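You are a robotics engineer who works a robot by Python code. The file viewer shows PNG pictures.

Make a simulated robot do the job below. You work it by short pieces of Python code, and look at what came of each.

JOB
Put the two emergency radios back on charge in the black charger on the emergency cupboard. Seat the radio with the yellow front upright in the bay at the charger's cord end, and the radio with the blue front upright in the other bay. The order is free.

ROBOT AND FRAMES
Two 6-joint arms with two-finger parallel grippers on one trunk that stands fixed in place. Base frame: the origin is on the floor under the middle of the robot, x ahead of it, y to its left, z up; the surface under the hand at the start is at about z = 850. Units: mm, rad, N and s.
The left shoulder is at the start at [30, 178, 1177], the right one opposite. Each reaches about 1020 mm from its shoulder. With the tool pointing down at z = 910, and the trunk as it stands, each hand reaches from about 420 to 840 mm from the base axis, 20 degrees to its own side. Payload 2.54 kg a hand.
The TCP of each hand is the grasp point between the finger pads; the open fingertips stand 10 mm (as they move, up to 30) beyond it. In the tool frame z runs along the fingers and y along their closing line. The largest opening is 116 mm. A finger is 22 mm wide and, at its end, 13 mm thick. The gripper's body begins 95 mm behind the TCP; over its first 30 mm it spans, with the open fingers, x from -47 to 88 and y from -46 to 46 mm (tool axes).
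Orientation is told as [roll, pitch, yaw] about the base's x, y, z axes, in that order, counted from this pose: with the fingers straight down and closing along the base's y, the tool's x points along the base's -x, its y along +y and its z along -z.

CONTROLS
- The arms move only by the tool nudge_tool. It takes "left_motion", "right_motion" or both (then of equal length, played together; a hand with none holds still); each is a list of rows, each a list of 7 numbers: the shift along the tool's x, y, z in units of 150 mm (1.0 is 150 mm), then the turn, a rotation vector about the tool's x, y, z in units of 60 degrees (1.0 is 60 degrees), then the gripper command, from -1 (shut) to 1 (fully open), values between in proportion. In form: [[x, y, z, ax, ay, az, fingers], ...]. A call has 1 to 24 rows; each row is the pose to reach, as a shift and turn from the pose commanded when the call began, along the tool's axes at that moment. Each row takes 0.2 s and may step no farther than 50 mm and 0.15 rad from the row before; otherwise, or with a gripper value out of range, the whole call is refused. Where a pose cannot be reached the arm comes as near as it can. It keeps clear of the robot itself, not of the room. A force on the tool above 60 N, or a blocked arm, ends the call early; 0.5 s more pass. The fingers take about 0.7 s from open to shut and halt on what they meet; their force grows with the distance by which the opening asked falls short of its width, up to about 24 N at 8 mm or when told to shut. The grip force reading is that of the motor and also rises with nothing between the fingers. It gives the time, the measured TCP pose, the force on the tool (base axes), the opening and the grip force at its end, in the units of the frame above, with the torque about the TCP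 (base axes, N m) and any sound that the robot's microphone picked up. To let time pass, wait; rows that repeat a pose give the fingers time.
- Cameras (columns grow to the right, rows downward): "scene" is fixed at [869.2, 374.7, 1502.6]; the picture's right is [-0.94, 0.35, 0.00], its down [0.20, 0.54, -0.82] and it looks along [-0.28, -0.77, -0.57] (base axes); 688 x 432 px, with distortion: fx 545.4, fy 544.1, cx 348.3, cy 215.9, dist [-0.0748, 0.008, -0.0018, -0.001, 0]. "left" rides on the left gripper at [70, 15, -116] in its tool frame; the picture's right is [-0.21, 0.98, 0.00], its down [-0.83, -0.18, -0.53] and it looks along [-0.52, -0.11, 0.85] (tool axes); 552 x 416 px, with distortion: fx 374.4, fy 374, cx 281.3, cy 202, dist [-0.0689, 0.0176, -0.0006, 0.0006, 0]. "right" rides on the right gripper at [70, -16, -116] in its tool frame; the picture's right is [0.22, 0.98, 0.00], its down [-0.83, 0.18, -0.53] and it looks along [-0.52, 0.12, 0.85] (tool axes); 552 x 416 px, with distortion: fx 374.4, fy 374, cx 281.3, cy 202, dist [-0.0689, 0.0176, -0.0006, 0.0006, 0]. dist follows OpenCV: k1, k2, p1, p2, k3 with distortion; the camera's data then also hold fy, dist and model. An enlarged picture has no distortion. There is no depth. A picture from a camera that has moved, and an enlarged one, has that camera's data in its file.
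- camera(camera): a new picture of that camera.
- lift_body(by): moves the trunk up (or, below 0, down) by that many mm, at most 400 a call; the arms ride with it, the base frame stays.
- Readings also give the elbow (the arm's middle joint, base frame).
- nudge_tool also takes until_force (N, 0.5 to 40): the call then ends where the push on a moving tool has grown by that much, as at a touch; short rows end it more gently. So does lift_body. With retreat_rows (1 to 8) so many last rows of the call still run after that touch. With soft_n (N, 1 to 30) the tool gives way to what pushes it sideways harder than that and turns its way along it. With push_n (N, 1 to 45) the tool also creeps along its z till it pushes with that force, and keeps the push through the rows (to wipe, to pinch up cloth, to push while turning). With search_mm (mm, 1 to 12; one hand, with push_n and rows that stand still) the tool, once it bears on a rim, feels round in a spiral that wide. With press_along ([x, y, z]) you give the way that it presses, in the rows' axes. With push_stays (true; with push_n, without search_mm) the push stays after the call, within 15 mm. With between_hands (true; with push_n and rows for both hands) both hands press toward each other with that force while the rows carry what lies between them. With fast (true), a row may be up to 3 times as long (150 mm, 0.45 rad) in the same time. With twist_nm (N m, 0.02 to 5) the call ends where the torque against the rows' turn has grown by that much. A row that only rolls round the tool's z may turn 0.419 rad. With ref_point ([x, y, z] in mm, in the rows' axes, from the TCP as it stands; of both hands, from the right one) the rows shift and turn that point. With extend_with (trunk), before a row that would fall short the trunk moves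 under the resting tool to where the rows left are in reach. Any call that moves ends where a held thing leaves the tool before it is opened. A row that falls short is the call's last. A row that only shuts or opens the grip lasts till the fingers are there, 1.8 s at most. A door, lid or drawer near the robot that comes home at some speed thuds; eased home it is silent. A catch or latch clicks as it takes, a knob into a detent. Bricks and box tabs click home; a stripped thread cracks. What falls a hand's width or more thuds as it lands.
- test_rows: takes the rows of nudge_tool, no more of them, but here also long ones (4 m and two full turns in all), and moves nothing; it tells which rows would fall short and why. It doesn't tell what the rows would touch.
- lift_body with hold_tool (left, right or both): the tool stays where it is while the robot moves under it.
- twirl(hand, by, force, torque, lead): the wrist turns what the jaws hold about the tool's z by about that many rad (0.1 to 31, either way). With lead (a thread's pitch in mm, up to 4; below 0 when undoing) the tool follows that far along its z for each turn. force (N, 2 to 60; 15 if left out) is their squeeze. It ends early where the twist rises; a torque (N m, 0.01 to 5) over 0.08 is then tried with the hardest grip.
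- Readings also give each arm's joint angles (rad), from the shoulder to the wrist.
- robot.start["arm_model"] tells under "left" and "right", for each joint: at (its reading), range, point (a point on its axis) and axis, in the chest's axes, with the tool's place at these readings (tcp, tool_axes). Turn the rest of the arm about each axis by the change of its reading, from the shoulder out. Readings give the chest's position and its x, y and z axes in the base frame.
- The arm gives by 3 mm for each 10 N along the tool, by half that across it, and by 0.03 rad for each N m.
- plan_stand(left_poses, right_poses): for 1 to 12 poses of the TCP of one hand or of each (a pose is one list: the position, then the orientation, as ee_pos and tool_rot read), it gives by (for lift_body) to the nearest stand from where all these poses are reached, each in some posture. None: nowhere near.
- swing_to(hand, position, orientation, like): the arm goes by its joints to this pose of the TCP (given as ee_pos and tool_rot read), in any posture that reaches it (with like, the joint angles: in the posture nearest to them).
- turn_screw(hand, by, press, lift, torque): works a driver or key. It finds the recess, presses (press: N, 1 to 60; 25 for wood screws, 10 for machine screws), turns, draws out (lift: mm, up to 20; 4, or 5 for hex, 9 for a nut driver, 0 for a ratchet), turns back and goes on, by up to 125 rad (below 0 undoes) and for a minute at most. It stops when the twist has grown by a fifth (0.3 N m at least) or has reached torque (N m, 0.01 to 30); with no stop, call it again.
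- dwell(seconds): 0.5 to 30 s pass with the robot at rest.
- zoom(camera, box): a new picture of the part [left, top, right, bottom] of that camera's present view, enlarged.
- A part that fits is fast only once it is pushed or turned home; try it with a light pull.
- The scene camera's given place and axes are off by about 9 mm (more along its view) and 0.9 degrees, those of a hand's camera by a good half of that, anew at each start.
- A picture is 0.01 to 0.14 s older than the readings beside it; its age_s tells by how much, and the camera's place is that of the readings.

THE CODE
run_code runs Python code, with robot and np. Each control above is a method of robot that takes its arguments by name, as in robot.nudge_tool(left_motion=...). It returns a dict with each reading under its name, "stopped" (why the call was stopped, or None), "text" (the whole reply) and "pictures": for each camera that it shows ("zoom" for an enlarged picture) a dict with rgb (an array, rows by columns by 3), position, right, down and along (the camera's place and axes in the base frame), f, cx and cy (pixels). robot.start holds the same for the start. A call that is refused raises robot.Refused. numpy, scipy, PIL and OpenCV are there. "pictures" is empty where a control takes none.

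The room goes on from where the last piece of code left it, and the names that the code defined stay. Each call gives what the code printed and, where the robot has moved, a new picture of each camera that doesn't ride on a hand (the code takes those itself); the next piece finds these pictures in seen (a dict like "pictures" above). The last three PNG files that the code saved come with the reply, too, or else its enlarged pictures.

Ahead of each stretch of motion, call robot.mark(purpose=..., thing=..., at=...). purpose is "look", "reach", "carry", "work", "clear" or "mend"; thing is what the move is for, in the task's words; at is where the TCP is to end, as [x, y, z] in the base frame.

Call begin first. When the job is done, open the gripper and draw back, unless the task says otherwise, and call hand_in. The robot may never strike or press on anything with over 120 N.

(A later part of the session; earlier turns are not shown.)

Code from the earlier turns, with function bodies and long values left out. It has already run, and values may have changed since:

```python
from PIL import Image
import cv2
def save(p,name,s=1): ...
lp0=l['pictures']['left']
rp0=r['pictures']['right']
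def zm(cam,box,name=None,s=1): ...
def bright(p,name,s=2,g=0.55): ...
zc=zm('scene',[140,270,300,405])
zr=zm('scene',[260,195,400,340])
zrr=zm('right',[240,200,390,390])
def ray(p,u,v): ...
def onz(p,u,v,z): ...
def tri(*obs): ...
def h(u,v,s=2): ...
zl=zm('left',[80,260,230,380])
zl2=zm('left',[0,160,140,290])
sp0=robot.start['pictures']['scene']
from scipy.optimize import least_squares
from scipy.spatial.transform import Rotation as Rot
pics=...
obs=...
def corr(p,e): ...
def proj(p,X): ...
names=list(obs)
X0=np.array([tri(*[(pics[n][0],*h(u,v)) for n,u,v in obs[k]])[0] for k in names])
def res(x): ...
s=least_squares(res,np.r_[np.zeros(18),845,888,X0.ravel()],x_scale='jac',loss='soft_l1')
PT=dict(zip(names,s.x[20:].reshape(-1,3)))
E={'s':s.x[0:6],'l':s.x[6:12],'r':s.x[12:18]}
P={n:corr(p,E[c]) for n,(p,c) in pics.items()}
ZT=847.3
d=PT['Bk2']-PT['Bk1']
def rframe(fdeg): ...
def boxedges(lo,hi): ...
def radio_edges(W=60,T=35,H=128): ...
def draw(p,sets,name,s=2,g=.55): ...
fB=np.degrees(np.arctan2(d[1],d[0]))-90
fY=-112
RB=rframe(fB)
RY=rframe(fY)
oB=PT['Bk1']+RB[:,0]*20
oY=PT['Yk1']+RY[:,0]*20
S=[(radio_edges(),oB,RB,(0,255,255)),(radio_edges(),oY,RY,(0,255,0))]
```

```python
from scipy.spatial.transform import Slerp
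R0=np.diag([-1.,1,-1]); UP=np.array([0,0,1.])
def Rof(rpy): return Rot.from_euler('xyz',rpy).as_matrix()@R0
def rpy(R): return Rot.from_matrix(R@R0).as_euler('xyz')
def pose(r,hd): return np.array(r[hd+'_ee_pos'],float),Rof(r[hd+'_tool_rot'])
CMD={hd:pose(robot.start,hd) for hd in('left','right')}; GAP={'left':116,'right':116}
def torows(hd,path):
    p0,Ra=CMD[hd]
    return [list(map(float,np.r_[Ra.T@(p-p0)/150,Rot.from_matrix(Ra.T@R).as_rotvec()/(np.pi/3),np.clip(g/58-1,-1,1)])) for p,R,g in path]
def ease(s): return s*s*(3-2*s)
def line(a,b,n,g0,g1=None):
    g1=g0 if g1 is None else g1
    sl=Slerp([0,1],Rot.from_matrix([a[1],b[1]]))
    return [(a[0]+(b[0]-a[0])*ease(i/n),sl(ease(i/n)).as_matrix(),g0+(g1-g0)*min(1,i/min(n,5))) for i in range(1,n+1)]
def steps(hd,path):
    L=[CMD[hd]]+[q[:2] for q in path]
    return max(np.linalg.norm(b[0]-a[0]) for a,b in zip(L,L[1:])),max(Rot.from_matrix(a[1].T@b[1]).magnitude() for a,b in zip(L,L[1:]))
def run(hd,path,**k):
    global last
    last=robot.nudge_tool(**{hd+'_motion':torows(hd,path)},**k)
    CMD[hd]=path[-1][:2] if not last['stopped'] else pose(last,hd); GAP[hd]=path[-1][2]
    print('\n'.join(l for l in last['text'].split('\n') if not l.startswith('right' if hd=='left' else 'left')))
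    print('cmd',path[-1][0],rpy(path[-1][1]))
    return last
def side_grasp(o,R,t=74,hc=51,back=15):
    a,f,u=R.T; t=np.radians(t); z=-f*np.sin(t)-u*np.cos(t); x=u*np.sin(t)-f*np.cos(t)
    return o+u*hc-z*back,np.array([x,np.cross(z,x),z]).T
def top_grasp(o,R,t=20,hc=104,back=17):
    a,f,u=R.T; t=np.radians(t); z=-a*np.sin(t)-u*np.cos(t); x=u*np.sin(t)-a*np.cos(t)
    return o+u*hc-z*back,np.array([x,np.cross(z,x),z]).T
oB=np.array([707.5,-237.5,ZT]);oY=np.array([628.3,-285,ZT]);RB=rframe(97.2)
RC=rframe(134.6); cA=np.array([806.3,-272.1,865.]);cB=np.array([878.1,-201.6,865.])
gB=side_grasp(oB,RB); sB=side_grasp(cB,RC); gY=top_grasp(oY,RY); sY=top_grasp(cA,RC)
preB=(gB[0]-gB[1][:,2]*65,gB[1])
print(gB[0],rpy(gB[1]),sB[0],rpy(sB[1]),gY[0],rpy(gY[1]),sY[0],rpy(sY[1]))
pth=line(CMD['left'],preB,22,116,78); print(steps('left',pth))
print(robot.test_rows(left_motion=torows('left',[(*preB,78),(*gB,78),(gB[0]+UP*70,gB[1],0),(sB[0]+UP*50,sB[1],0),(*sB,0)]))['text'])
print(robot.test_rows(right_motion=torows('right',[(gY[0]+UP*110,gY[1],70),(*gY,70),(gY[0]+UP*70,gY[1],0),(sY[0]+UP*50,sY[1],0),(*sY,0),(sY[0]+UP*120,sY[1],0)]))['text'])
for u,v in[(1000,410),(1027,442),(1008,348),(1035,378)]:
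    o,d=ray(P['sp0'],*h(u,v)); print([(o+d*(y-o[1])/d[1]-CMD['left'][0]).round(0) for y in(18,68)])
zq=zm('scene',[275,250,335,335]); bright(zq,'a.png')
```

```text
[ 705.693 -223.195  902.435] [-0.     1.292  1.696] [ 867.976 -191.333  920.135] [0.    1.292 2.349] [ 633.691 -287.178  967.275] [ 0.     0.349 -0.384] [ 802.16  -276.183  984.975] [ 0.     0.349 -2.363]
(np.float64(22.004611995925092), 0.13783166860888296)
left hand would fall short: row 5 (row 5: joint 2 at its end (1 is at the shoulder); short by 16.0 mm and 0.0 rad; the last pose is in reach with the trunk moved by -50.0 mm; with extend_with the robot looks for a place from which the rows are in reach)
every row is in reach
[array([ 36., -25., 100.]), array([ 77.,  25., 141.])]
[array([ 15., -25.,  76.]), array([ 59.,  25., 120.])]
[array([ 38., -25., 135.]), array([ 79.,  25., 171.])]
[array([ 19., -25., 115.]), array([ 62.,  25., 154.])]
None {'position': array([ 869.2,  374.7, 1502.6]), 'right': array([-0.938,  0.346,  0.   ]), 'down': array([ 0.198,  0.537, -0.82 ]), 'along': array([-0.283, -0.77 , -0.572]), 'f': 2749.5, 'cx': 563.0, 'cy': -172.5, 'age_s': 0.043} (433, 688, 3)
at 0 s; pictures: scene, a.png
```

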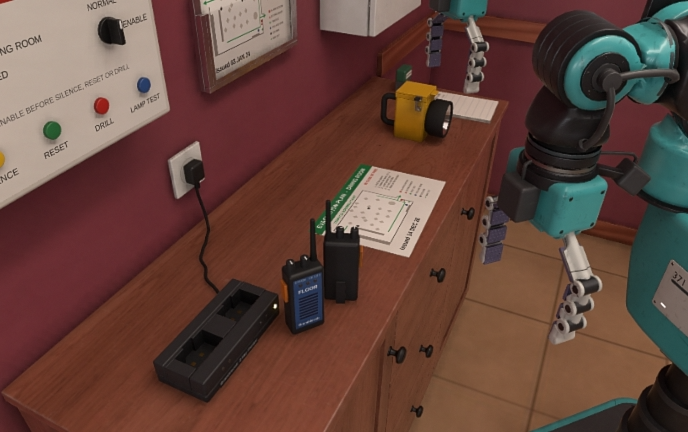

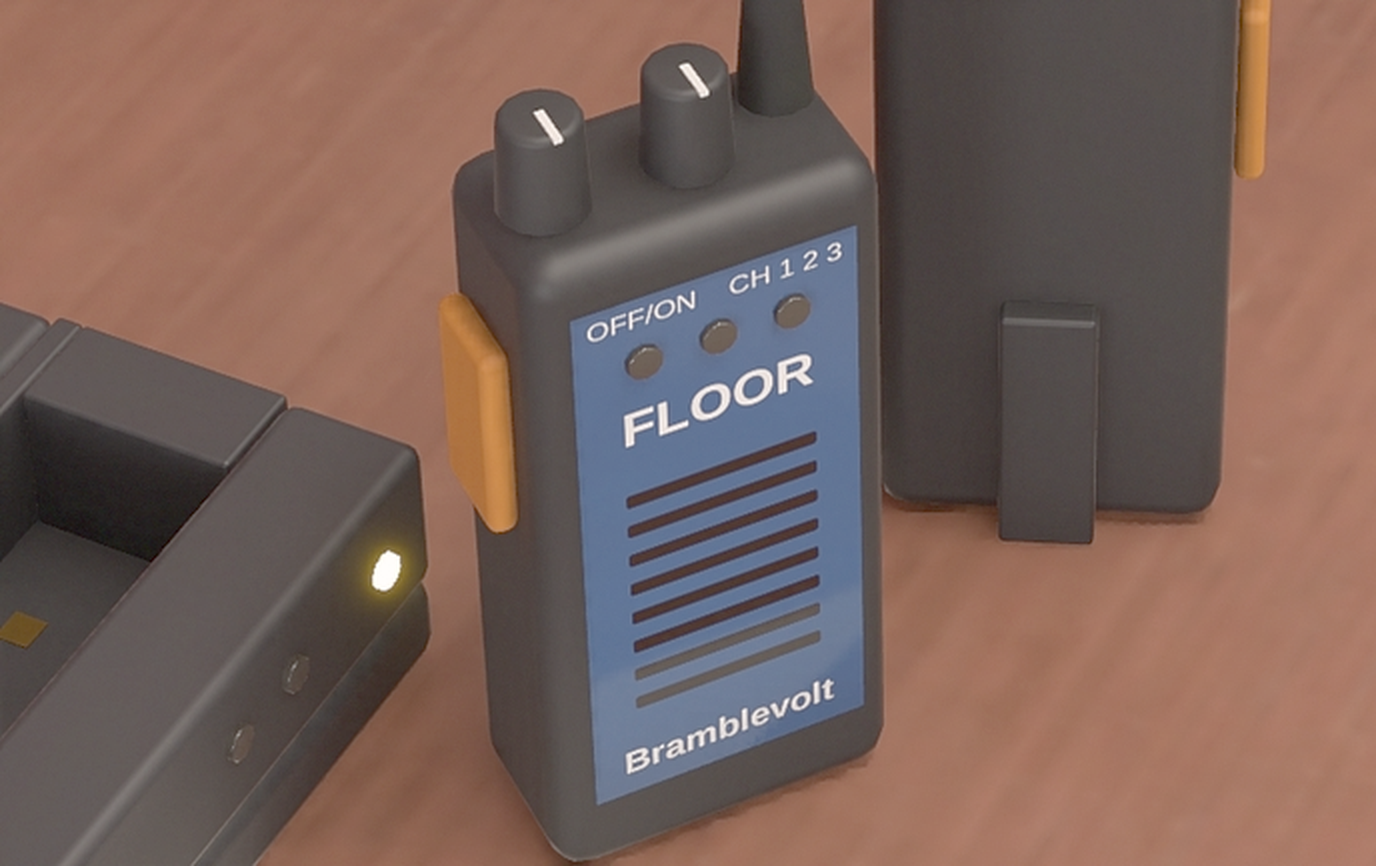

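```python
robot.mark(purpose='reach',thing='radio with the blue front',at=gB[0].round().tolist())
r=robot.lift_body(by=-70); print(r['text'])
CMD={hd:pose(r,hd) for hd in('left','right')}
pth=line(CMD['left'],preB,21,116,78); print(steps('left',pth))
t=robot.test_rows(left_motion=torows('left',pth))['text']; print(t)
if 'every row' in t:
    run('left',pth)
    lp1=robot.camera(camera='left')['pictures']['left']; r1=last
    def radio_edges(W=58,T=34,H=124):
        return boxedges((-W/2,-T/2,0),(W/2,T/2,H))+boxedges((-8,-T/2-6,0),(8,-T/2,50))+boxedges((-W/2-5,-9,72),(-W/2,9,108))+[(np.array([20.5,-7,H]),np.array([20.5,-7,200]))]
    S=[(radio_edges(),oB,RB,(0,255,255)),(radio_edges(),oY,RY,(0,255,0))]
    draw(lp1,S,'a.png')
    rp1=robot.camera(camera='right')['pictures']['right']; bright(rp1,'b.png')
```

```text
time_s: 1.6
left_ee_pos: [543.1, 41.7, 1047.9]
left_tool_rot: [0.002, 0.002, 0.003]
left_force: [0.3, -0.9, 0.9]
left_ft_torque: [0.01, 0.0, 0.03]
left_finger_gap: 115.9
left_finger_force: 0.0
left_joint angles: [-0.26, 0.384, 0.0, 2.012, -0.002, 1.571, 0.262]
left_elbow: [156.8, 143.0, 1432.1]
right_ee_pos: [394.0, -397.6, 1109.7]
right_tool_rot: [0.002, 0.001, -0.001]
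right_force: [-0.1, 0.0, -0.4]
right_ft_torque: [-0.03, 0.01, -0.01]
right_finger_gap: 115.8
right_finger_force: 0.1
right_joint angles: [0.545, 0.033, 0.0, 1.888, 0.0, 1.571, -0.546]
right_elbow: [38.0, -184.3, 1462.3]
trunk travel left (down, up): [-154.0, 386.0]
chest position: [1.9, -1.3, 1106.1]
chest axes: [[1.0, 0.0, -0.0024], [0.0, 1.0, 0.0009], [0.0024, -0.0009, 1.0]]
(np.float64(20.362478122068087), 0.14465974386563)
every row is in reach
time_s: 7.3
left_ee_pos: [694.4, -160.1, 922.5]
left_tool_rot: [0.004, 1.291, 1.7]
left_force: [0.4, 0.6, 0.3]
left_ft_torque: [0.0, -0.01, 0.01]
left_finger_gap: 78.0
left_finger_force: 0.1
left_joint angles: [-0.164, 1.189, 0.0, 2.426, 1.281, 1.295, 1.651]
left_elbow: [355.6, 124.1, 1240.3]
left joints allow a turn about the tool's z of: [4.538, -1.222]
trunk travel left (down, up): [-154.0, 386.0]
chest position: [3.0, -1.6, 1105.2]
chest axes: [[1.0, 0.0, -0.003], [0.0, 1.0, 0.001], [0.003, -0.001, 1.0]]
cmd [ 697.862 -161.205  920.351] [0.    1.292 1.696]
at 7 s; pictures: scene, a.png, b.png
```

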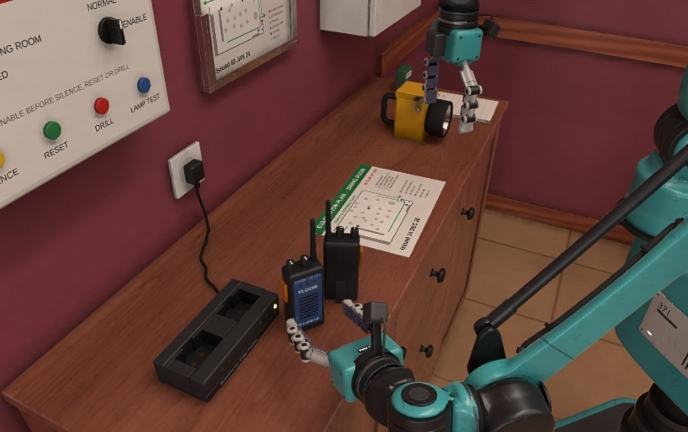

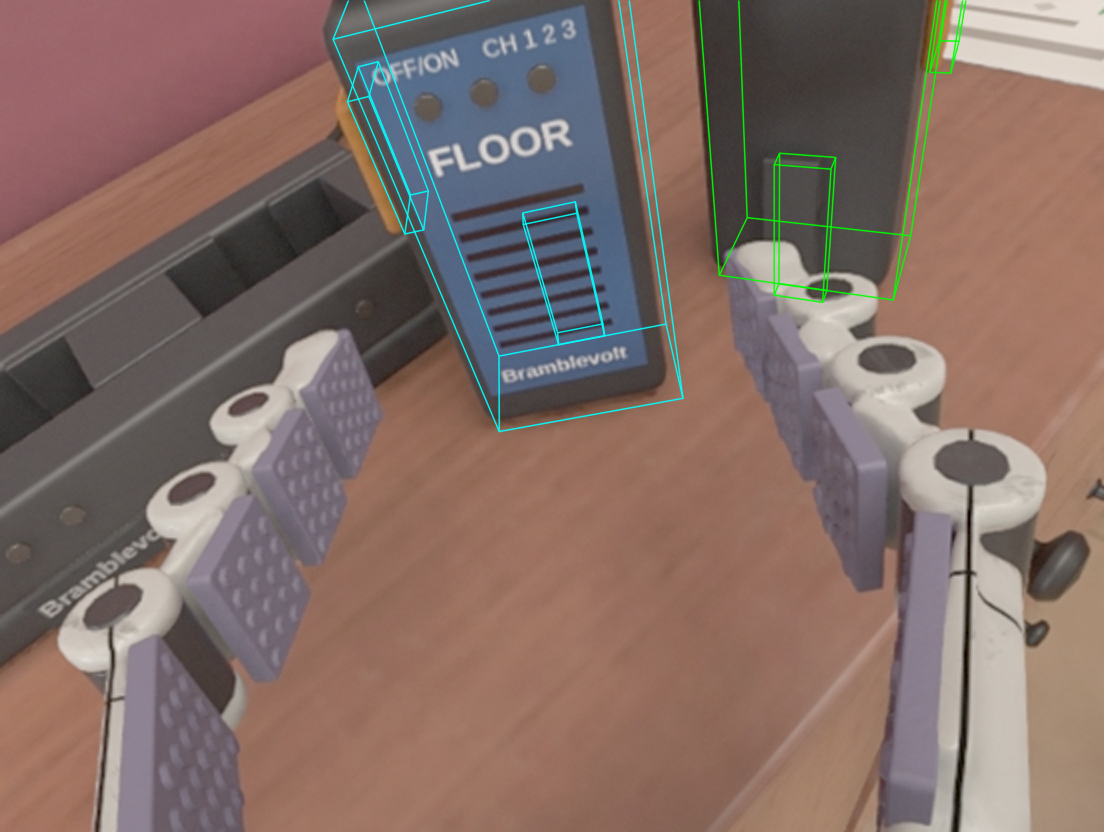

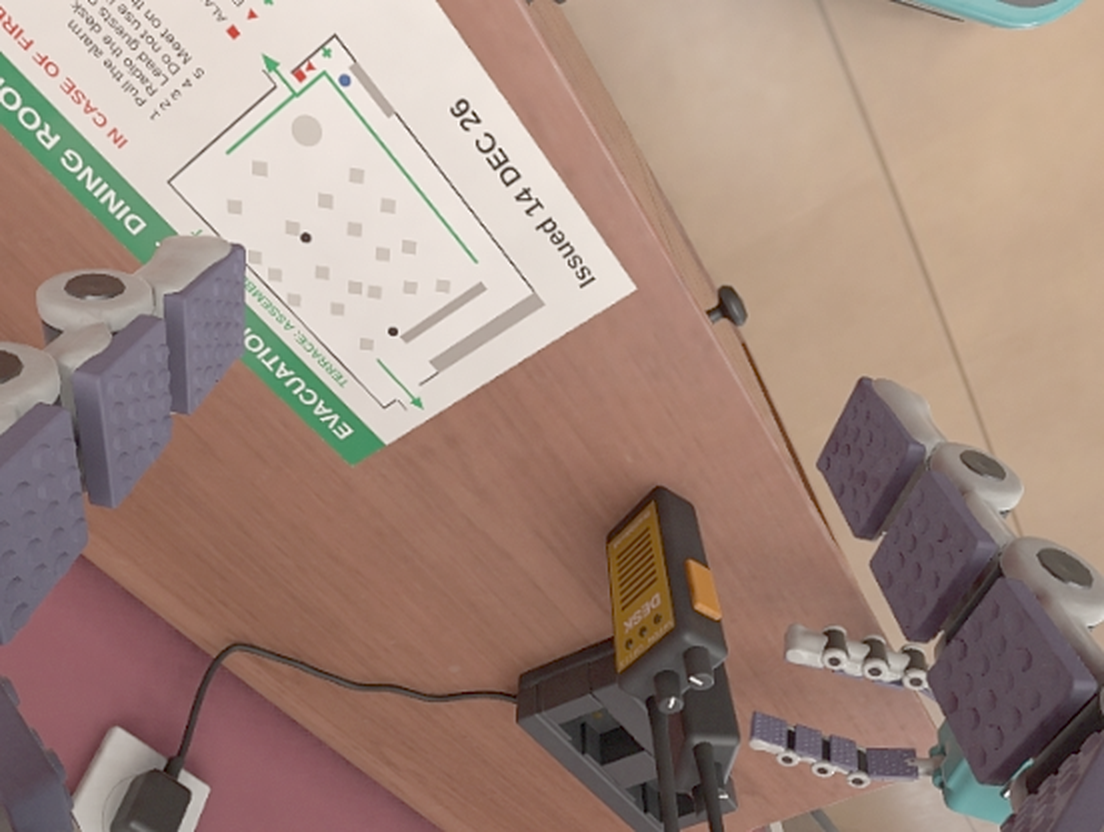

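```python
zs1=zm('scene',[270,255,390,375]); bright(zs1,'a.png')
zr1=zm('right',[350,295,480,405]); bright(zr1,'b.png')
bright(lp1,'c.png')
```

```text
None {'position': array([ 869.2,  374.7, 1502.6]), 'right': array([-0.938,  0.346,  0.   ]), 'down': array([ 0.198,  0.537, -0.82 ]), 'along': array([-0.283, -0.77 , -0.572]), 'f': 1939.4, 'cx': 409.4, 'cy': -139.5, 'age_s': 0.036} (433, 688, 3)
None {'position': array([ 324.5, -412.5, 1226.2]), 'right': array([-0.216,  0.976,  0.004]), 'down': array([0.827, 0.181, 0.532]), 'along': array([ 0.519,  0.118, -0.847]), 'f': 1333.5, 'cx': -214.1, 'cy': -334.0, 'age_s': 0.044} (417, 552, 3)
at 7 s; pictures: a.png, b.png, c.png
```

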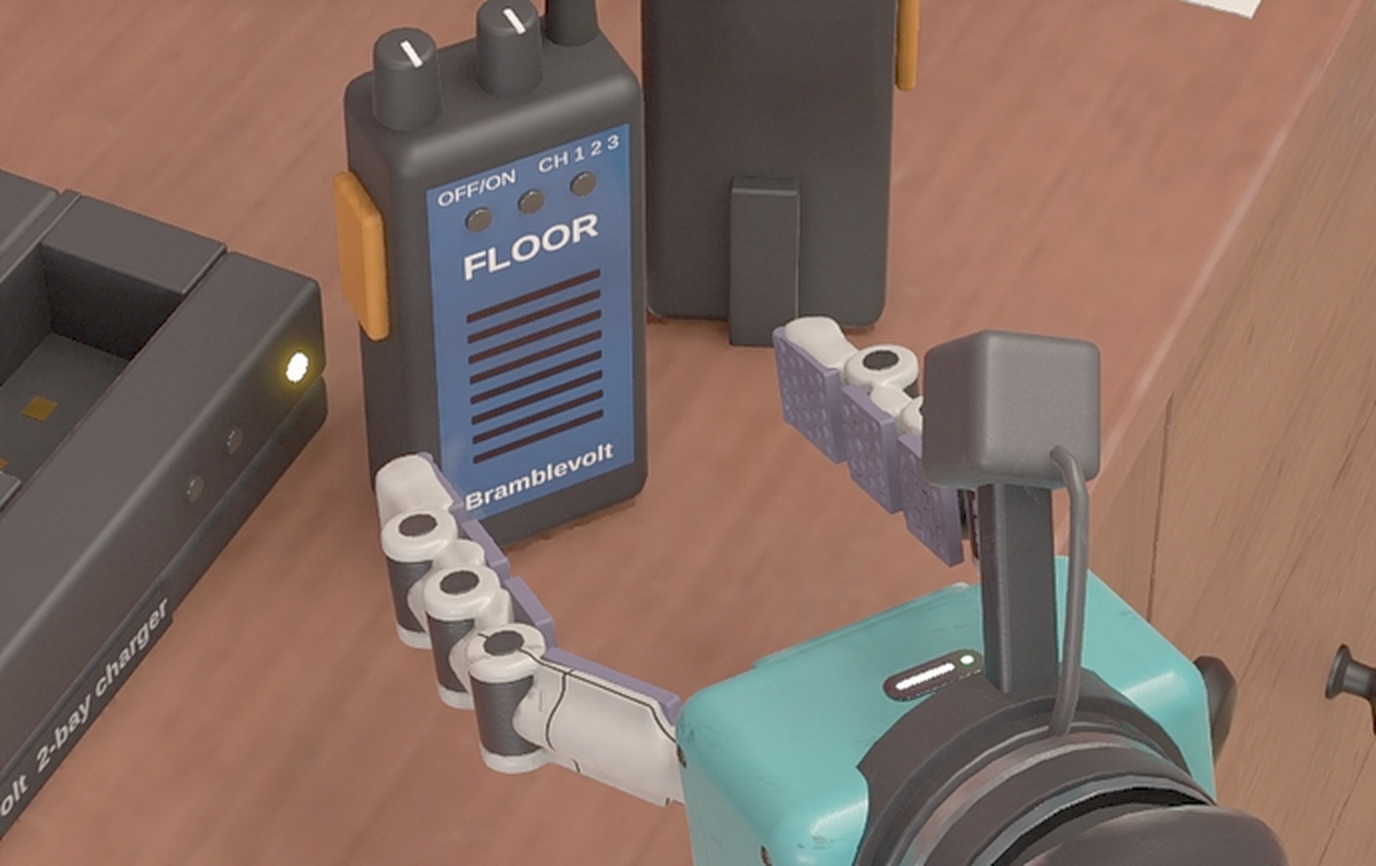

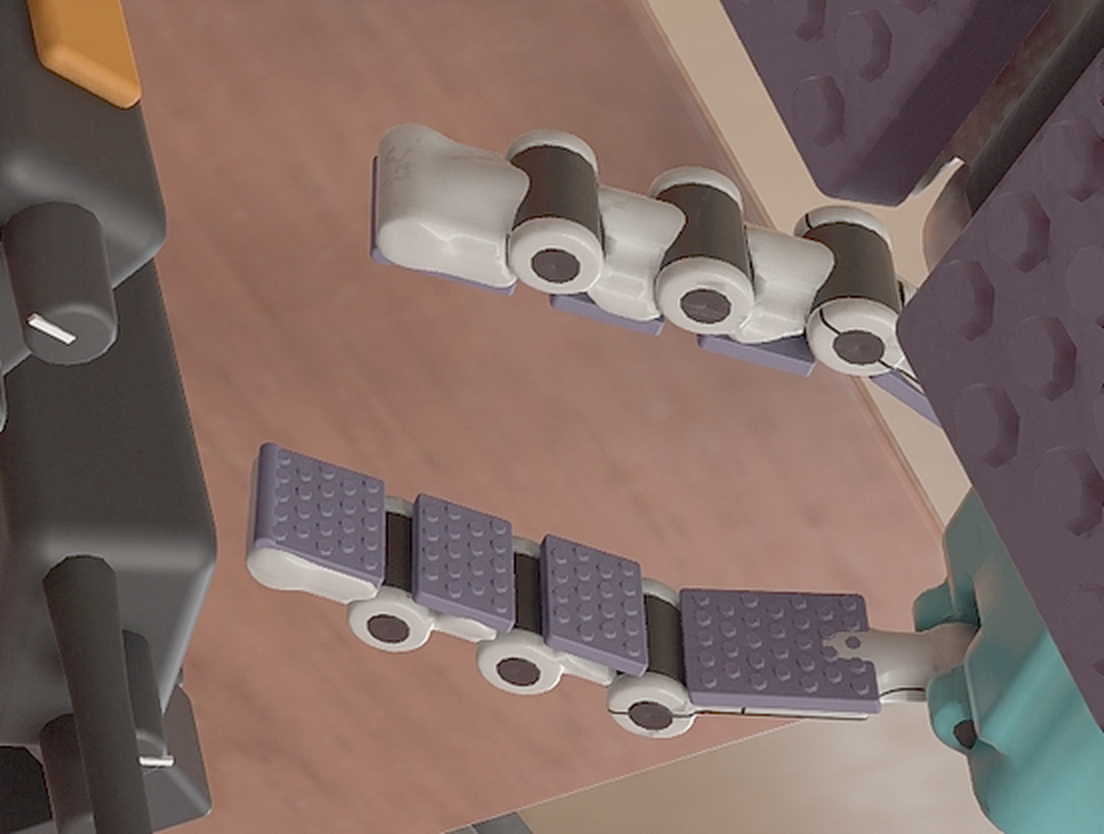

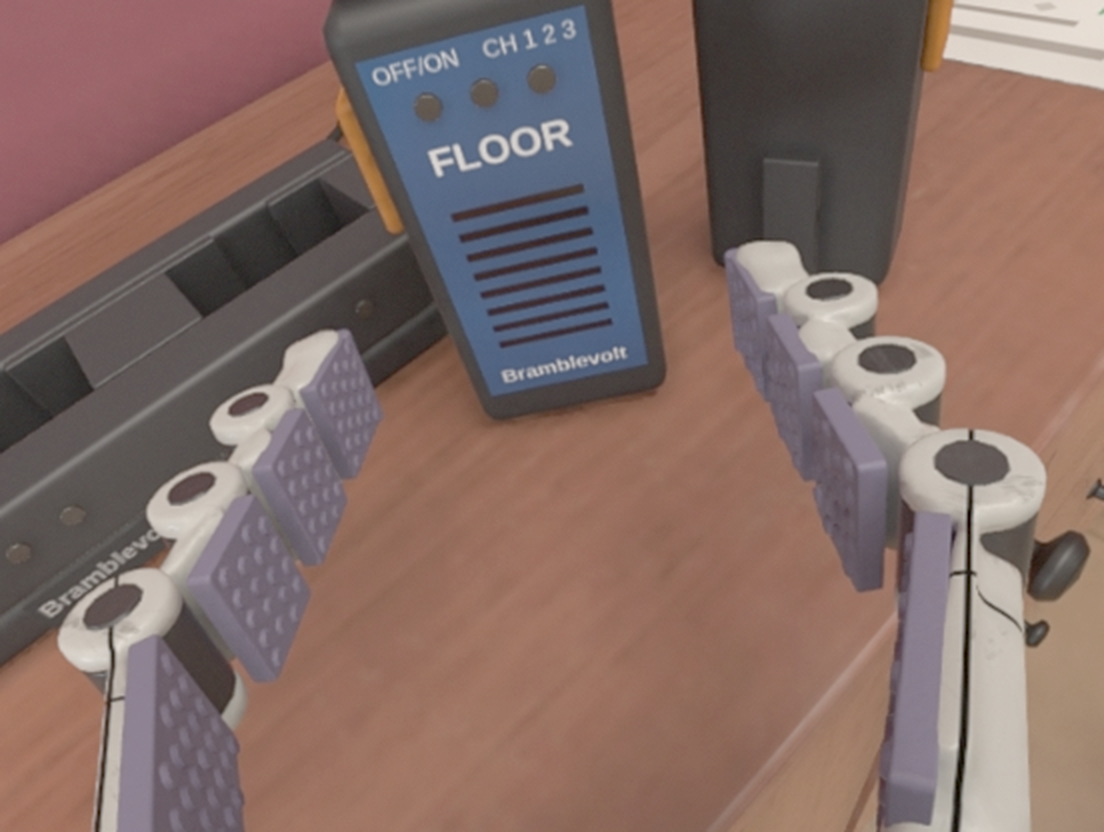

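```python
pics={'zc':(zc,'s'),'zr':(zr,'s'),'sp0':(sp0,'s'),'zrr':(zrr,'r0'),'rp0':(rp0,'r0'),'zl':(zl,'l0'),'zl2':(zl2,'l0'),'lp0':(lp0,'l0'),
      'zs1':(zs1,'s'),'zq':(zq,'s'),'zr1':(zr1,'r1'),'rp1':(rp1,'r1'),'lp1':(lp1,'l1')}
obs.update({
'Fm1':[('zs1',417,524),('zr1',387,628),('lp1',248,404)],
'Fm2':[('zs1',459,581),('zr1',517,672),('lp1',191,487)],
'Fm3':[('zs1',504,642),('zr1',650,716),('lp1',112,605)],
'Fp1':[('zs1',880,360),('zr1',555,265),('lp1',828,289)],
'Fp2':[('zr1',704,305),('lp1',887,358)],
'Fp3':[('zr1',858,347),('lp1',971,463)],
'tipm_lo':[('zr1',270,444),('lp1',382,412)],
'tipm_hi':[('zr1',262,541),('lp1',349,331)],
'Bl1':[('zq',644,361),('lp1',428,106)],
'Bl2':[('zq',719,336),('lp1',484,92)],
'Bl3':[('zq',792,311),('lp1',541,78)],
'Bp_tl':[('zq',570,321),('lp1',356,63)],
'Bp_tr':[('zq',856,226),('lp1',584,5)],
'Bp_bl':[('zq',597,805),('lp1',493,396)],
'Bp_br':[('zq',863,705),('lp1',648,365)],
})
obs['ledb1'].append(('lp1',19,553));obs['ledb2'].append(('lp1',72,516))
obs['leda2']=[('zc',987,289),('lp1',364,309)]
obs['A_ff'].append(('lp1',202,317));obs['A_bf'].append(('lp1',164,270));obs['B_fc'].append(('lp1',94,389));obs['B_bc'].append(('lp1',61,335));obs['A_bc'].append(('lp1',319,178));obs['A_fc'].append(('lp1',368,209))
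obs['Yrib1'].append(('lp1',818,162));obs['Yrib2'].append(('lp1',765,159))
obs['T_p1'].append(('rp1',636,289));obs['T_p2'].append(('rp1',353,465));obs['T_d1'].append(('rp1',393,331));obs['T_d2'].append(('rp1',306,238));obs['T_d3'].append(('rp1',345,80))
obs['Yk1'].append(('zr1',68,331));obs['Yk2'].append(('rp1',670,703))
def corr2(p,e,w=np.zeros(6)):
    M=np.array([p['right'],p['down'],p['along']]).T
    return corr(p,np.r_[M@e[:3],M@e[3:]]+w)
sym=[(pose(r1,'left'),'Fm%d'%i,'Fp%d'%i) for i in(1,2,3)]
def bundle():
    global PT,E,P,ZT,ZC,Wd
    names=list(obs); shots=sorted({c for p,c in pics.values() if c!='s'}); n0=20+6*len(shots)
    X0=np.array([tri(*[(pics[n][0],*h(u,v)) for n,u,v in obs[k]])[0] for k in names])
    by={n:([i for i,k in enumerate(names) for o in obs[k] if o[0]==n],np.array([h(*o[1:]) for k in names for o in obs[k] if o[0]==n])) for n in pics}
    def un(x):
        E={'s':x[0:6],'l':x[6:12],'r':x[12:18]}; W=dict(zip(shots,x[20:n0].reshape(-1,6))); W['s']=np.zeros(6)
        return E,W,{n:corr2(p,E[c[0]],W[c]) for n,(p,c) in pics.items()},x[n0:].reshape(-1,3)
    def res(x):
        E,W,P,X=un(x); zt,zch=x[18:20]; r=[]; D=dict(zip(names,X))
        for c,s in (('s',1),('l',.55),('r',.55)): r+=list(E[c][:3]/(5.5*s))+list(E[c][3:]/(np.radians(.55)*s))
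        for c in shots: r+=list(W[c][:3]/.8)+list(W[c][3:]/.002)
        for n,(ii,uv) in by.items():
            if ii: r+=list(((proj(P[n],X[ii])-uv)/(0.8 if n[0]=='z' else 0.6)).ravel())
        for k in names:
            if k[:2]=='T_': r.append((D[k][2]-zt)/0.5)
            if k[:2] in('A_','B_'): r.append((D[k][2]-zch)/0.3)
        for (p,R),a,b in sym:
            A=R.T@(D[a]-p);B=R.T@(D[b]-p); r+=[(A[0]-B[0])/.4,(A[1]+B[1])/1.2,(A[2]-B[2])/.4]
        r+=list((D['Bp_tl']-D['Bp_bl'])[:2]/.3)+list((D['Bp_tr']-D['Bp_br'])[:2]/.3)
        return np.array(r)
    s=least_squares(res,np.r_[np.zeros(18),845,888,np.zeros(n0-20),X0.ravel()],x_scale='jac',loss='soft_l1')
    E,Wd,P,X=un(s.x); PT=dict(zip(names,X)); ZT,ZC=s.x[18:20]
    print(s.cost,len(s.fun),E,Wd,ZT,ZC,sep='\n')
    for b in 'AB':
        c=np.mean([PT[b+'_'+k] for k in('ff','fc','bf','bc')],0); u=(PT[b+'_ff']+PT[b+'_bf']-PT[b+'_fc']-PT[b+'_bc'])/2; v=(PT[b+'_ff']+PT[b+'_fc']-PT[b+'_bf']-PT[b+'_bc'])/2
        PT['c'+b]=c;print(b,c,np.linalg.norm(u),np.degrees(np.arctan2(u[1],u[0])),np.linalg.norm(v),np.degrees(np.arctan2(v[1],v[0])))
bundle()
p,R=pose(r1,'left')
for k in obs:
    if k[0]=='F' or k[:3]=='tip': print(k,R.T@(PT[k]-p))
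for k in obs:
    if k[:2] in('Bp','Bl','Ba') or k[0]=='Y' or k=='contA': print(k,PT[k],RB.T@(PT[k]-oB) if k[0]=='B' else RY.T@(PT[k]-oY))
```

```text
29.07633922210864
286
{'s': array([ 3.33 , -5.233,  5.553, -0.005,  0.008, -0.013]), 'l': array([ 3.497,  0.002,  0.205, -0.001,  0.004,  0.003]), 'r': array([-0.94 ,  0.503,  0.124,  0.001,  0.01 , -0.011])}
{'l0': array([-0.059,  0.212,  0.098, -0.   ,  0.   ,  0.002]), 'l1': array([ 0.059, -0.07 , -0.129,  0.001, -0.001, -0.002]), 'r0': array([ 0.62 ,  0.088, -0.277,  0.001, -0.001,  0.002]), 'r1': array([-0.531, -0.145,  0.291, -0.001,  0.001, -0.001]), 's': array([0., 0., 0., 0., 0., 0.])}
849.2068531504973
894.0152750124993
A [ 804.423 -268.271  894.016] 63.10652106144428 44.723005175734045 37.870727769111895 134.71694062221187
B [ 875.426 -197.457  894.039] 63.50635683509255 44.93506911476289 37.60436534029064 135.13144456990653
Fm1 [ 11.429 -51.529  -0.957]
Fm2 [ 11.581 -52.121 -24.938]
Fm3 [ 11.637 -52.639 -49.064]
Fp1 [11.392 51.434 -1.169]
Fp2 [ 11.494  52.187 -25.04 ]
Fp3 [ 11.487  52.612 -49.239]
tipm_lo [-10.663 -38.999  25.166]
tipm_hi [ 10.179 -39.227  25.331]
contA [ 816.741 -267.     866.323] [167.977 -87.281  19.023]
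Yant [ 649.019 -284.215 1047.812] [ 18.916  -8.489 200.512]
Bant [ 685.876 -244.749 1047.893] [ 22.362  -4.482 200.593]
Yk1 [ 607.903 -275.88   991.652] [-22.328  -0.815 144.352]
Yk2 [ 629.189 -284.588  991.441] [  0.67   -0.715 144.141]
Yrib1 [ 629.067 -258.37   899.761] [ -9.264 -24.978  52.461]
Yrib2 [ 642.726 -263.681  899.455] [  5.389 -25.17   52.155]
Bl1 [ 715.279 -215.6    953.819] [-10.463  20.752 106.519]
Bl2 [ 703.408 -216.985  953.988] [  1.489  20.866 106.688]
Bl3 [ 691.636 -218.642  954.022] [ 13.375  20.698 106.722]
Bp_tl [ 726.193 -214.924  965.468] [-21.375  20.055 118.168]
Bp_tr [ 680.776 -221.083  965.57 ] [ 24.456  19.637 118.27 ]
Bp_bl [ 726.255 -214.932  864.971] [-21.436  20.039  17.671]
Bp_br [ 680.839 -221.116  865.247] [24.397 19.597 17.947]
at 7 s; pictures: none, as the robot has not moved
```

```python
RB=rframe(97.7); oB=np.array([703.5,-218.0,ZT])-17.2*RB[:,1]
print('ptt',RB.T@(tri((P['zq'],*h(500,531)),(P['lp1'],*h(391,233)))[0]-oB))
gB=side_grasp(oB,RB,hc=50,back=16)
CMD['left']=pose(r1,'left')
run('left',line(CMD['left'],gB,6,78))
r2=last; print('err tool',gB[1].T@(pose(last,'left')[0]-gB[0]))
lp2=robot.camera(camera='left')['pictures']['left']; bright(lp2,'a.png')
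zs2=zm('scene',[255,235,365,345]); bright(zs2,'b.png')
```

```text
ptt [-33.107   9.797  72.293]
time_s: 8.9
left_ee_pos: [704.7, -219.9, 903.1]
left_tool_rot: [-0.017, 1.295, 1.684]
left_force: [0.0, 0.1, -0.2]
left_ft_torque: [0.0, 0.03, 0.03]
left_finger_gap: 78.0
left_finger_force: 0.0
left_joint angles: [-0.25, 1.267, 0.0, 2.389, 1.276, 1.204, 1.672]
left_elbow: [353.6, 94.7, 1210.8]
left joints allow a turn about the tool's z of: [4.538, -1.222]
trunk travel left (down, up): [-154.0, 386.0]
chest position: [3.0, -1.8, 1105.2]
chest axes: [[1.0, 0.0, -0.003], [0.0, 1.0, 0.0012], [0.003, -0.0012, 1.0]]
cmd [ 703.744 -219.803  903.617] [-0.     1.292  1.705]
err tool [-0.435 -0.935  0.358]
None {'position': array([ 869.2,  374.7, 1502.6]), 'right': array([-0.938,  0.346,  0.   ]), 'down': array([ 0.198,  0.537, -0.82 ]), 'along': array([-0.283, -0.77 , -0.572]), 'f': 2123.9, 'cx': 493.9, 'cy': -74.6, 'age_s': 0.035} (433, 688, 3)
at 9 s; pictures: scene, a.png, b.png
```

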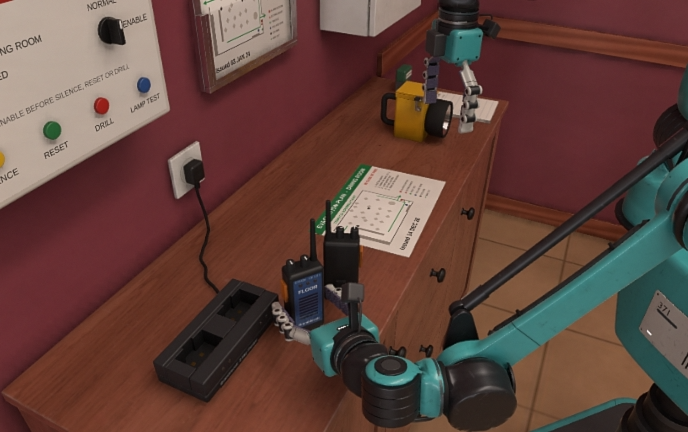

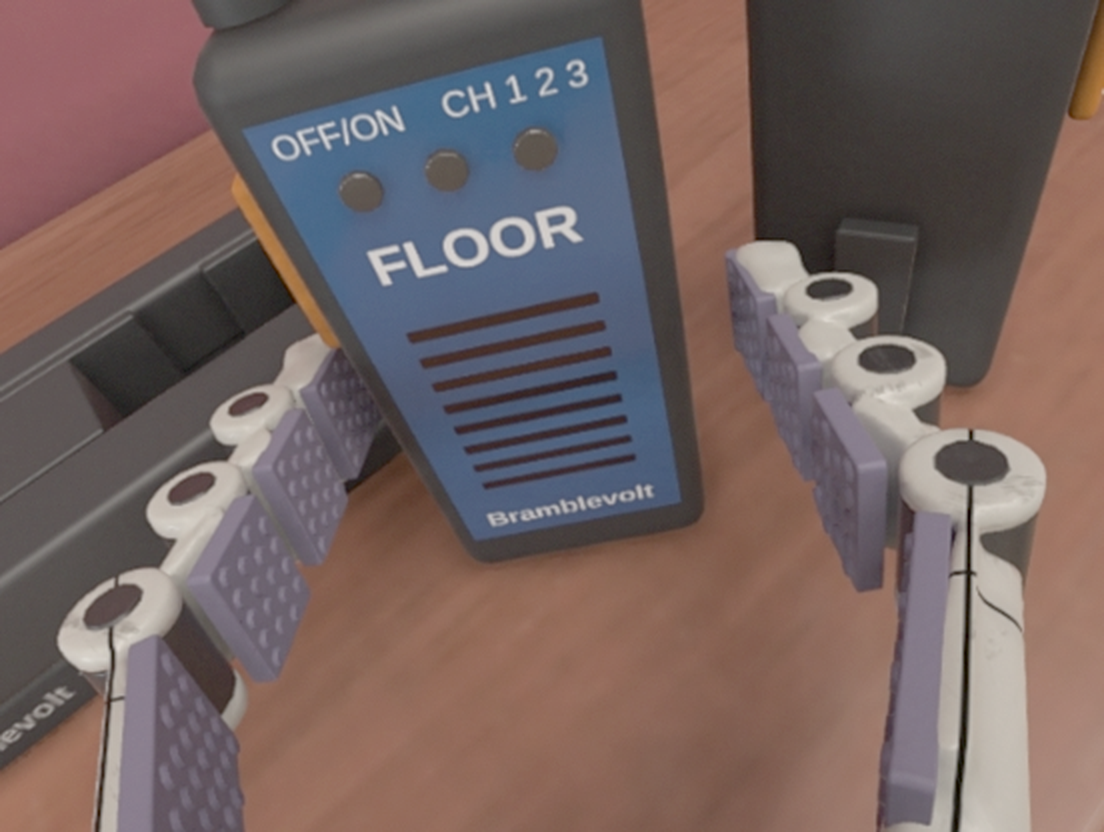

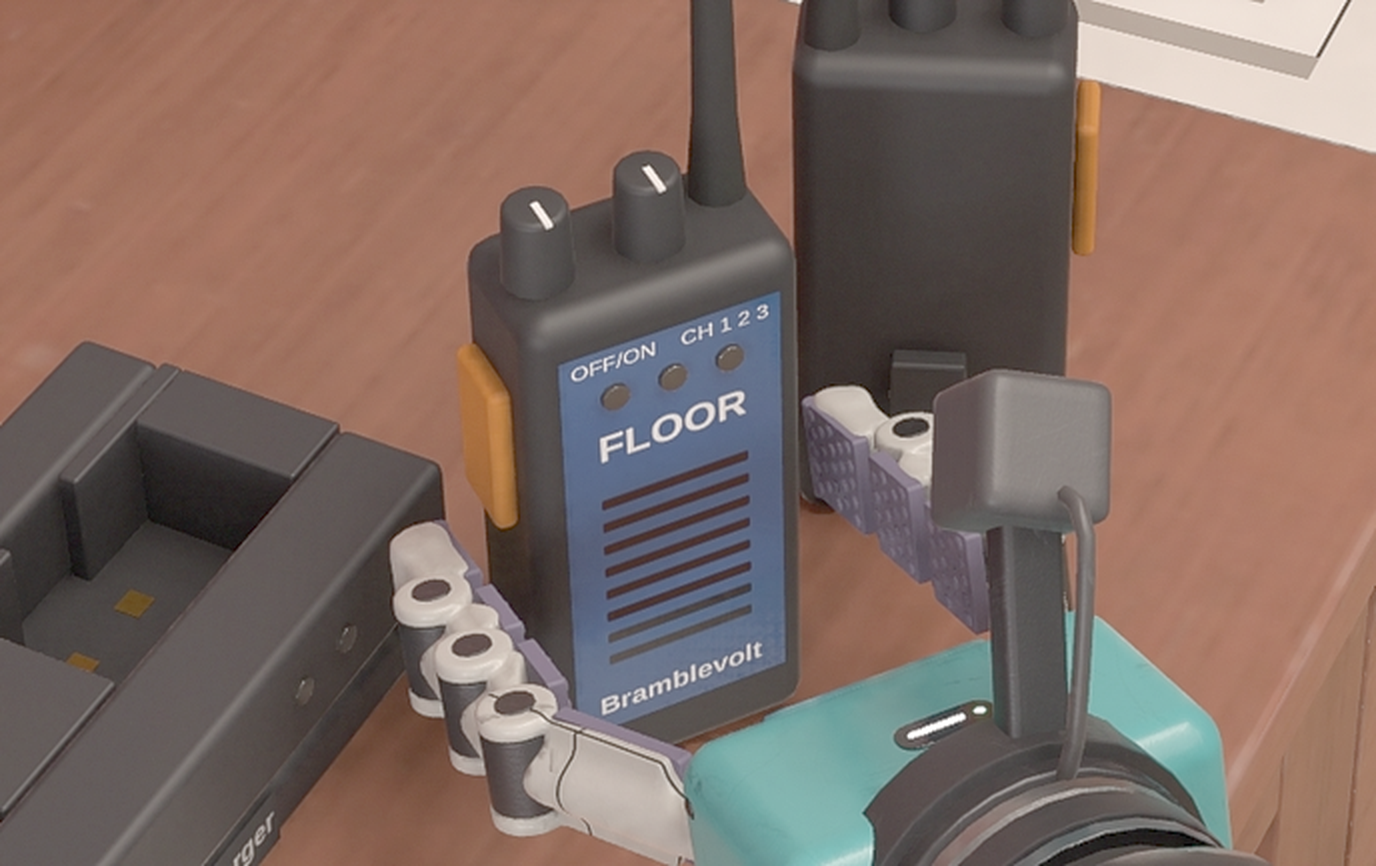

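```python
run('left',[(*gB,66),(*gB,56),(*gB,44),(*gB,0)])
r3=last
lp3=robot.camera(camera='left')['pictures']['left']; bright(lp3,'a.png')
zs3=zm('scene',[255,235,365,345]); bright(zs3,'b.png')
```

```text
time_s: 10.5
left_ee_pos: [705.2, -220.1, 903.1]
left_tool_rot: [-0.013, 1.293, 1.688]
left_force: [-1.0, -1.3, -0.3]
left_mean force: [-0.13, 0.21, -0.14]
left_ft_torque: [-0.05, -0.03, -0.05]
left_finger_gap: 57.9
left_finger_force: 23.3
left_joint angles: [-0.25, 1.267, 0.0, 2.386, 1.274, 1.204, 1.674]
left_elbow: [353.6, 94.7, 1210.8]
left joints allow a turn about the tool's z of: [4.538, -1.222]
trunk travel left (down, up): [-154.0, 386.0]
chest position: [3.1, -1.8, 1105.2]
chest axes: [[1.0, -0.0001, -0.003], [0.0001, 1.0, 0.0012], [0.003, -0.0012, 1.0]]
cmd [ 703.744 -219.803  903.617] [-0.     1.292  1.705]
None {'position': array([ 869.2,  374.7, 1502.6]), 'right': array([-0.938,  0.346,  0.   ]), 'down': array([ 0.198,  0.537, -0.82 ]), 'along': array([-0.283, -0.77 , -0.572]), 'f': 2123.9, 'cx': 493.9, 'cy': -74.6, 'age_s': 0.038} (433, 688, 3)
at 11 s; pictures: scene, a.png, b.png
```

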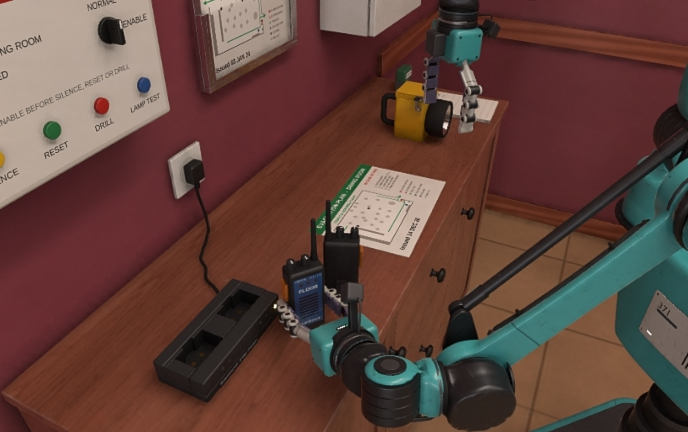

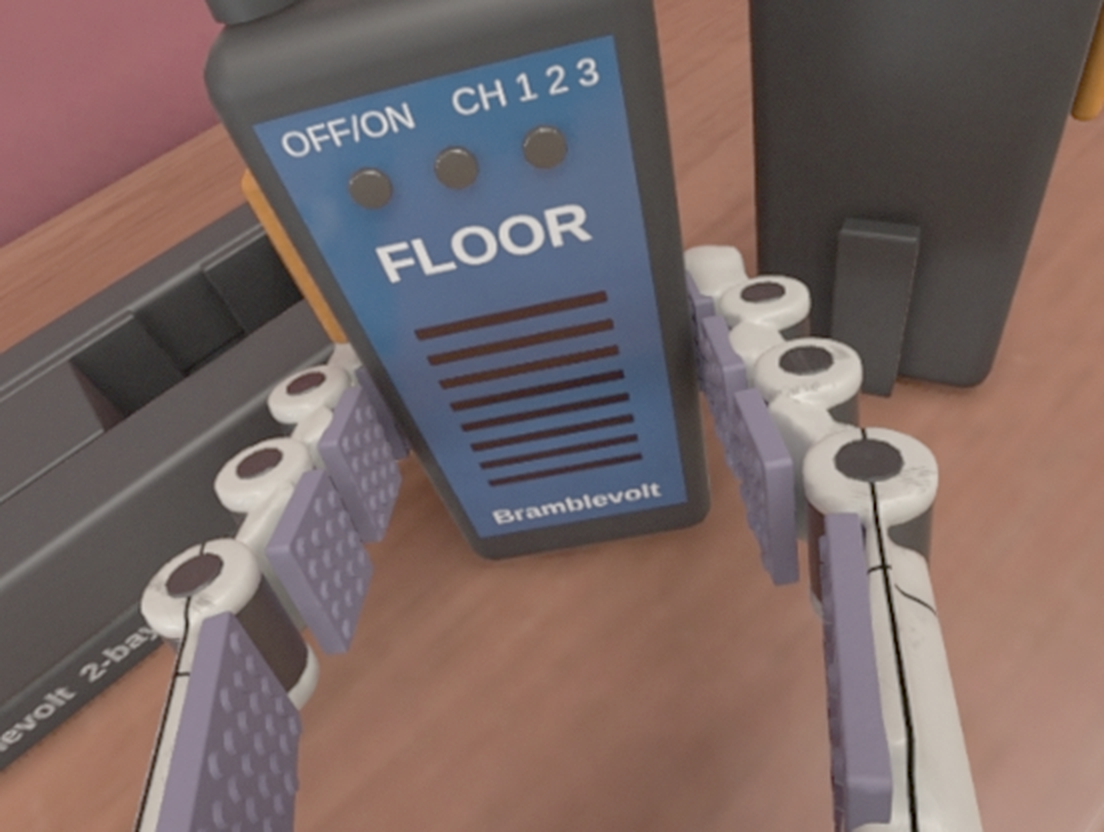

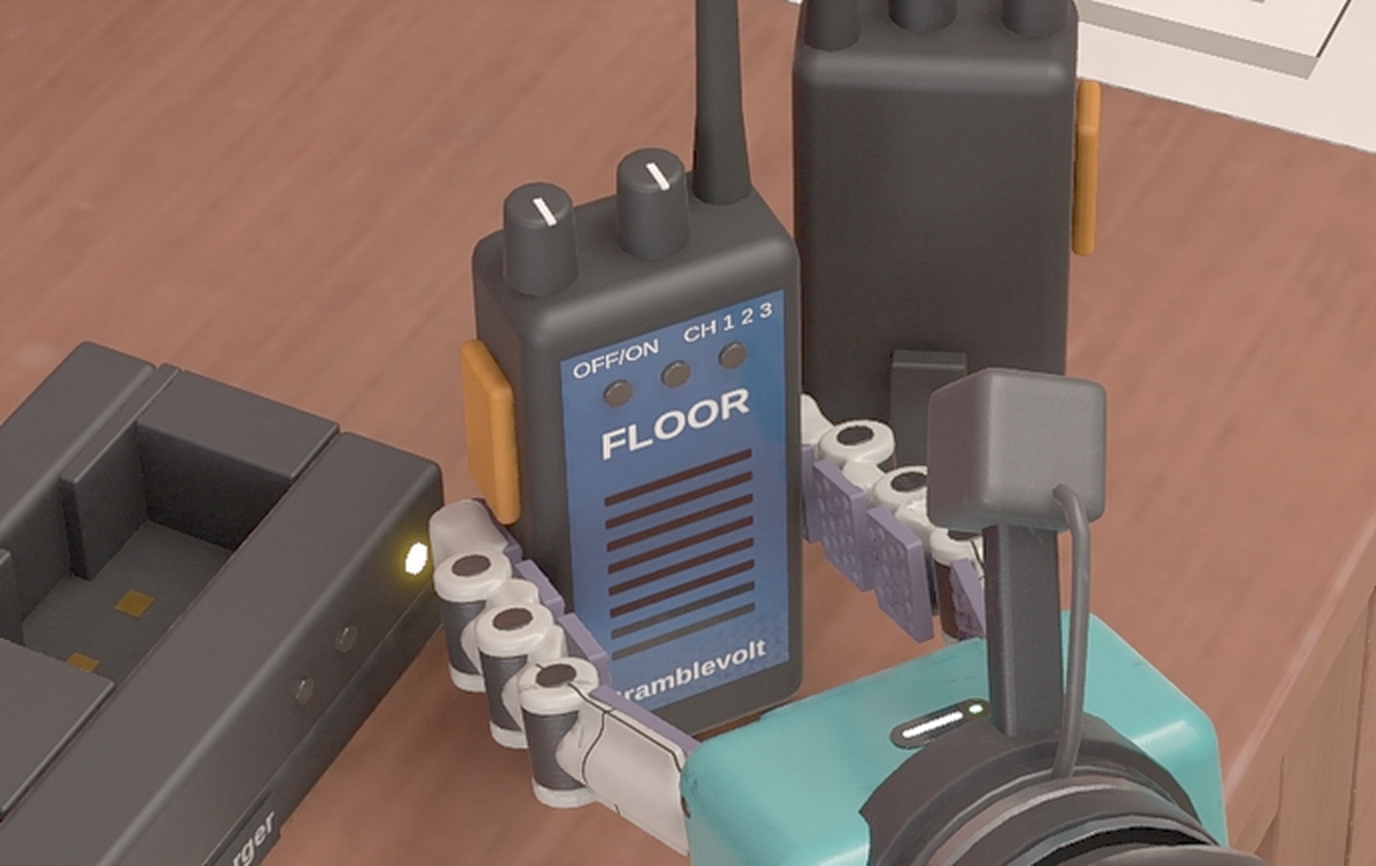

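```python
RC=rframe(134.9); ZF=ZC-28
cA=np.r_[PT['cA'][:2],ZF]; cB=np.r_[PT['cB'][:2],ZF]
sB=side_grasp(cB,RC,hc=50,back=16)
def seg(s,a,b): return ease(float(np.clip((s-a)/(b-a),0,1)))
def carry(a,b,ztop,n,g,up=.42,xy=(.25,.97),rot=(.25,.97),dn=.72):
    sl=Slerp([0,1],Rot.from_matrix([a[1],b[1]])); out=[]
    for i in range(1,n+1):
        s=i/n; p=a[0]+(b[0]-a[0])*seg(s,*xy); p[2]=a[0][2]+(ztop-a[0][2])*seg(s,0,up)+(b[0][2]-ztop)*seg(s,dn,1)
        out.append((p,sl(seg(s,*rot)).as_matrix(),g))
    return out
hB=(sB[0]+UP*42,sB[1])
pth=carry(gB,hB,gB[0][2]+72,15,0); print(steps('left',pth))
t=robot.test_rows(left_motion=torows('left',pth+[(sB[0]-UP*5,sB[1],0)]))['text']; print(t)
if 'every row' in t:
    robot.mark(purpose='carry',thing='radio with the blue front',at=sB[0].round().tolist())
    run('left',pth); r4=last
    lp4=robot.camera(camera='left')['pictures']['left']; bright(lp4,'a.png')
    zs4=zm('scene',[120,255,270,405]); bright(zs4,'b.png')
    zr4=zm('right',[280,345,390,416]); bright(zr4,'c.png')
```

```text
(np.float64(22.648048207906367), 0.08953881890512294)
every row is in reach
time_s: 14.0
left_ee_pos: [866.5, -186.7, 961.8]
left_tool_rot: [0.001, 1.294, 2.35]
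left_force: [-0.1, -0.2, -2.3]
left_ft_torque: [0.02, 0.05, -0.02]
left_finger_gap: 57.9
left_finger_force: 22.9
left_joint angles: [-0.288, 1.223, 0.0, 2.21, 1.045, 0.565, 2.025]
left_elbow: [348.8, 85.0, 1228.4]
left joints allow a turn about the tool's z of: [5.061, -0.873]
trunk travel left (down, up): [-154.0, 386.0]
chest position: [3.5, -1.9, 1105.2]
chest axes: [[1.0, 0.0, -0.0034], [0.0, 1.0, 0.0013], [0.0034, -0.0013, 1.0]]
cmd [ 864.57  -186.563  962.425] [-0.     1.292  2.354]
None {'position': array([ 869.2,  374.7, 1502.6]), 'right': array([-0.938,  0.346,  0.   ]), 'down': array([ 0.198,  0.537, -0.82 ]), 'along': array([-0.283, -0.77 , -0.572]), 'f': 1524.2, 'cx': 779.7, 'cy': -109.9, 'age_s': 0.027} (433, 688, 3)
None {'position': array([ 324.6, -412.6, 1226.1]), 'right': array([-0.216,  0.976,  0.004]), 'down': array([0.827, 0.181, 0.532]), 'along': array([ 0.519,  0.118, -0.847]), 'f': 1828.7, 'cx': 6.8, 'cy': -682.6, 'age_s': 0.036} (417, 552, 3)
at 14 s; pictures: scene, a.png, b.png, c.png
```

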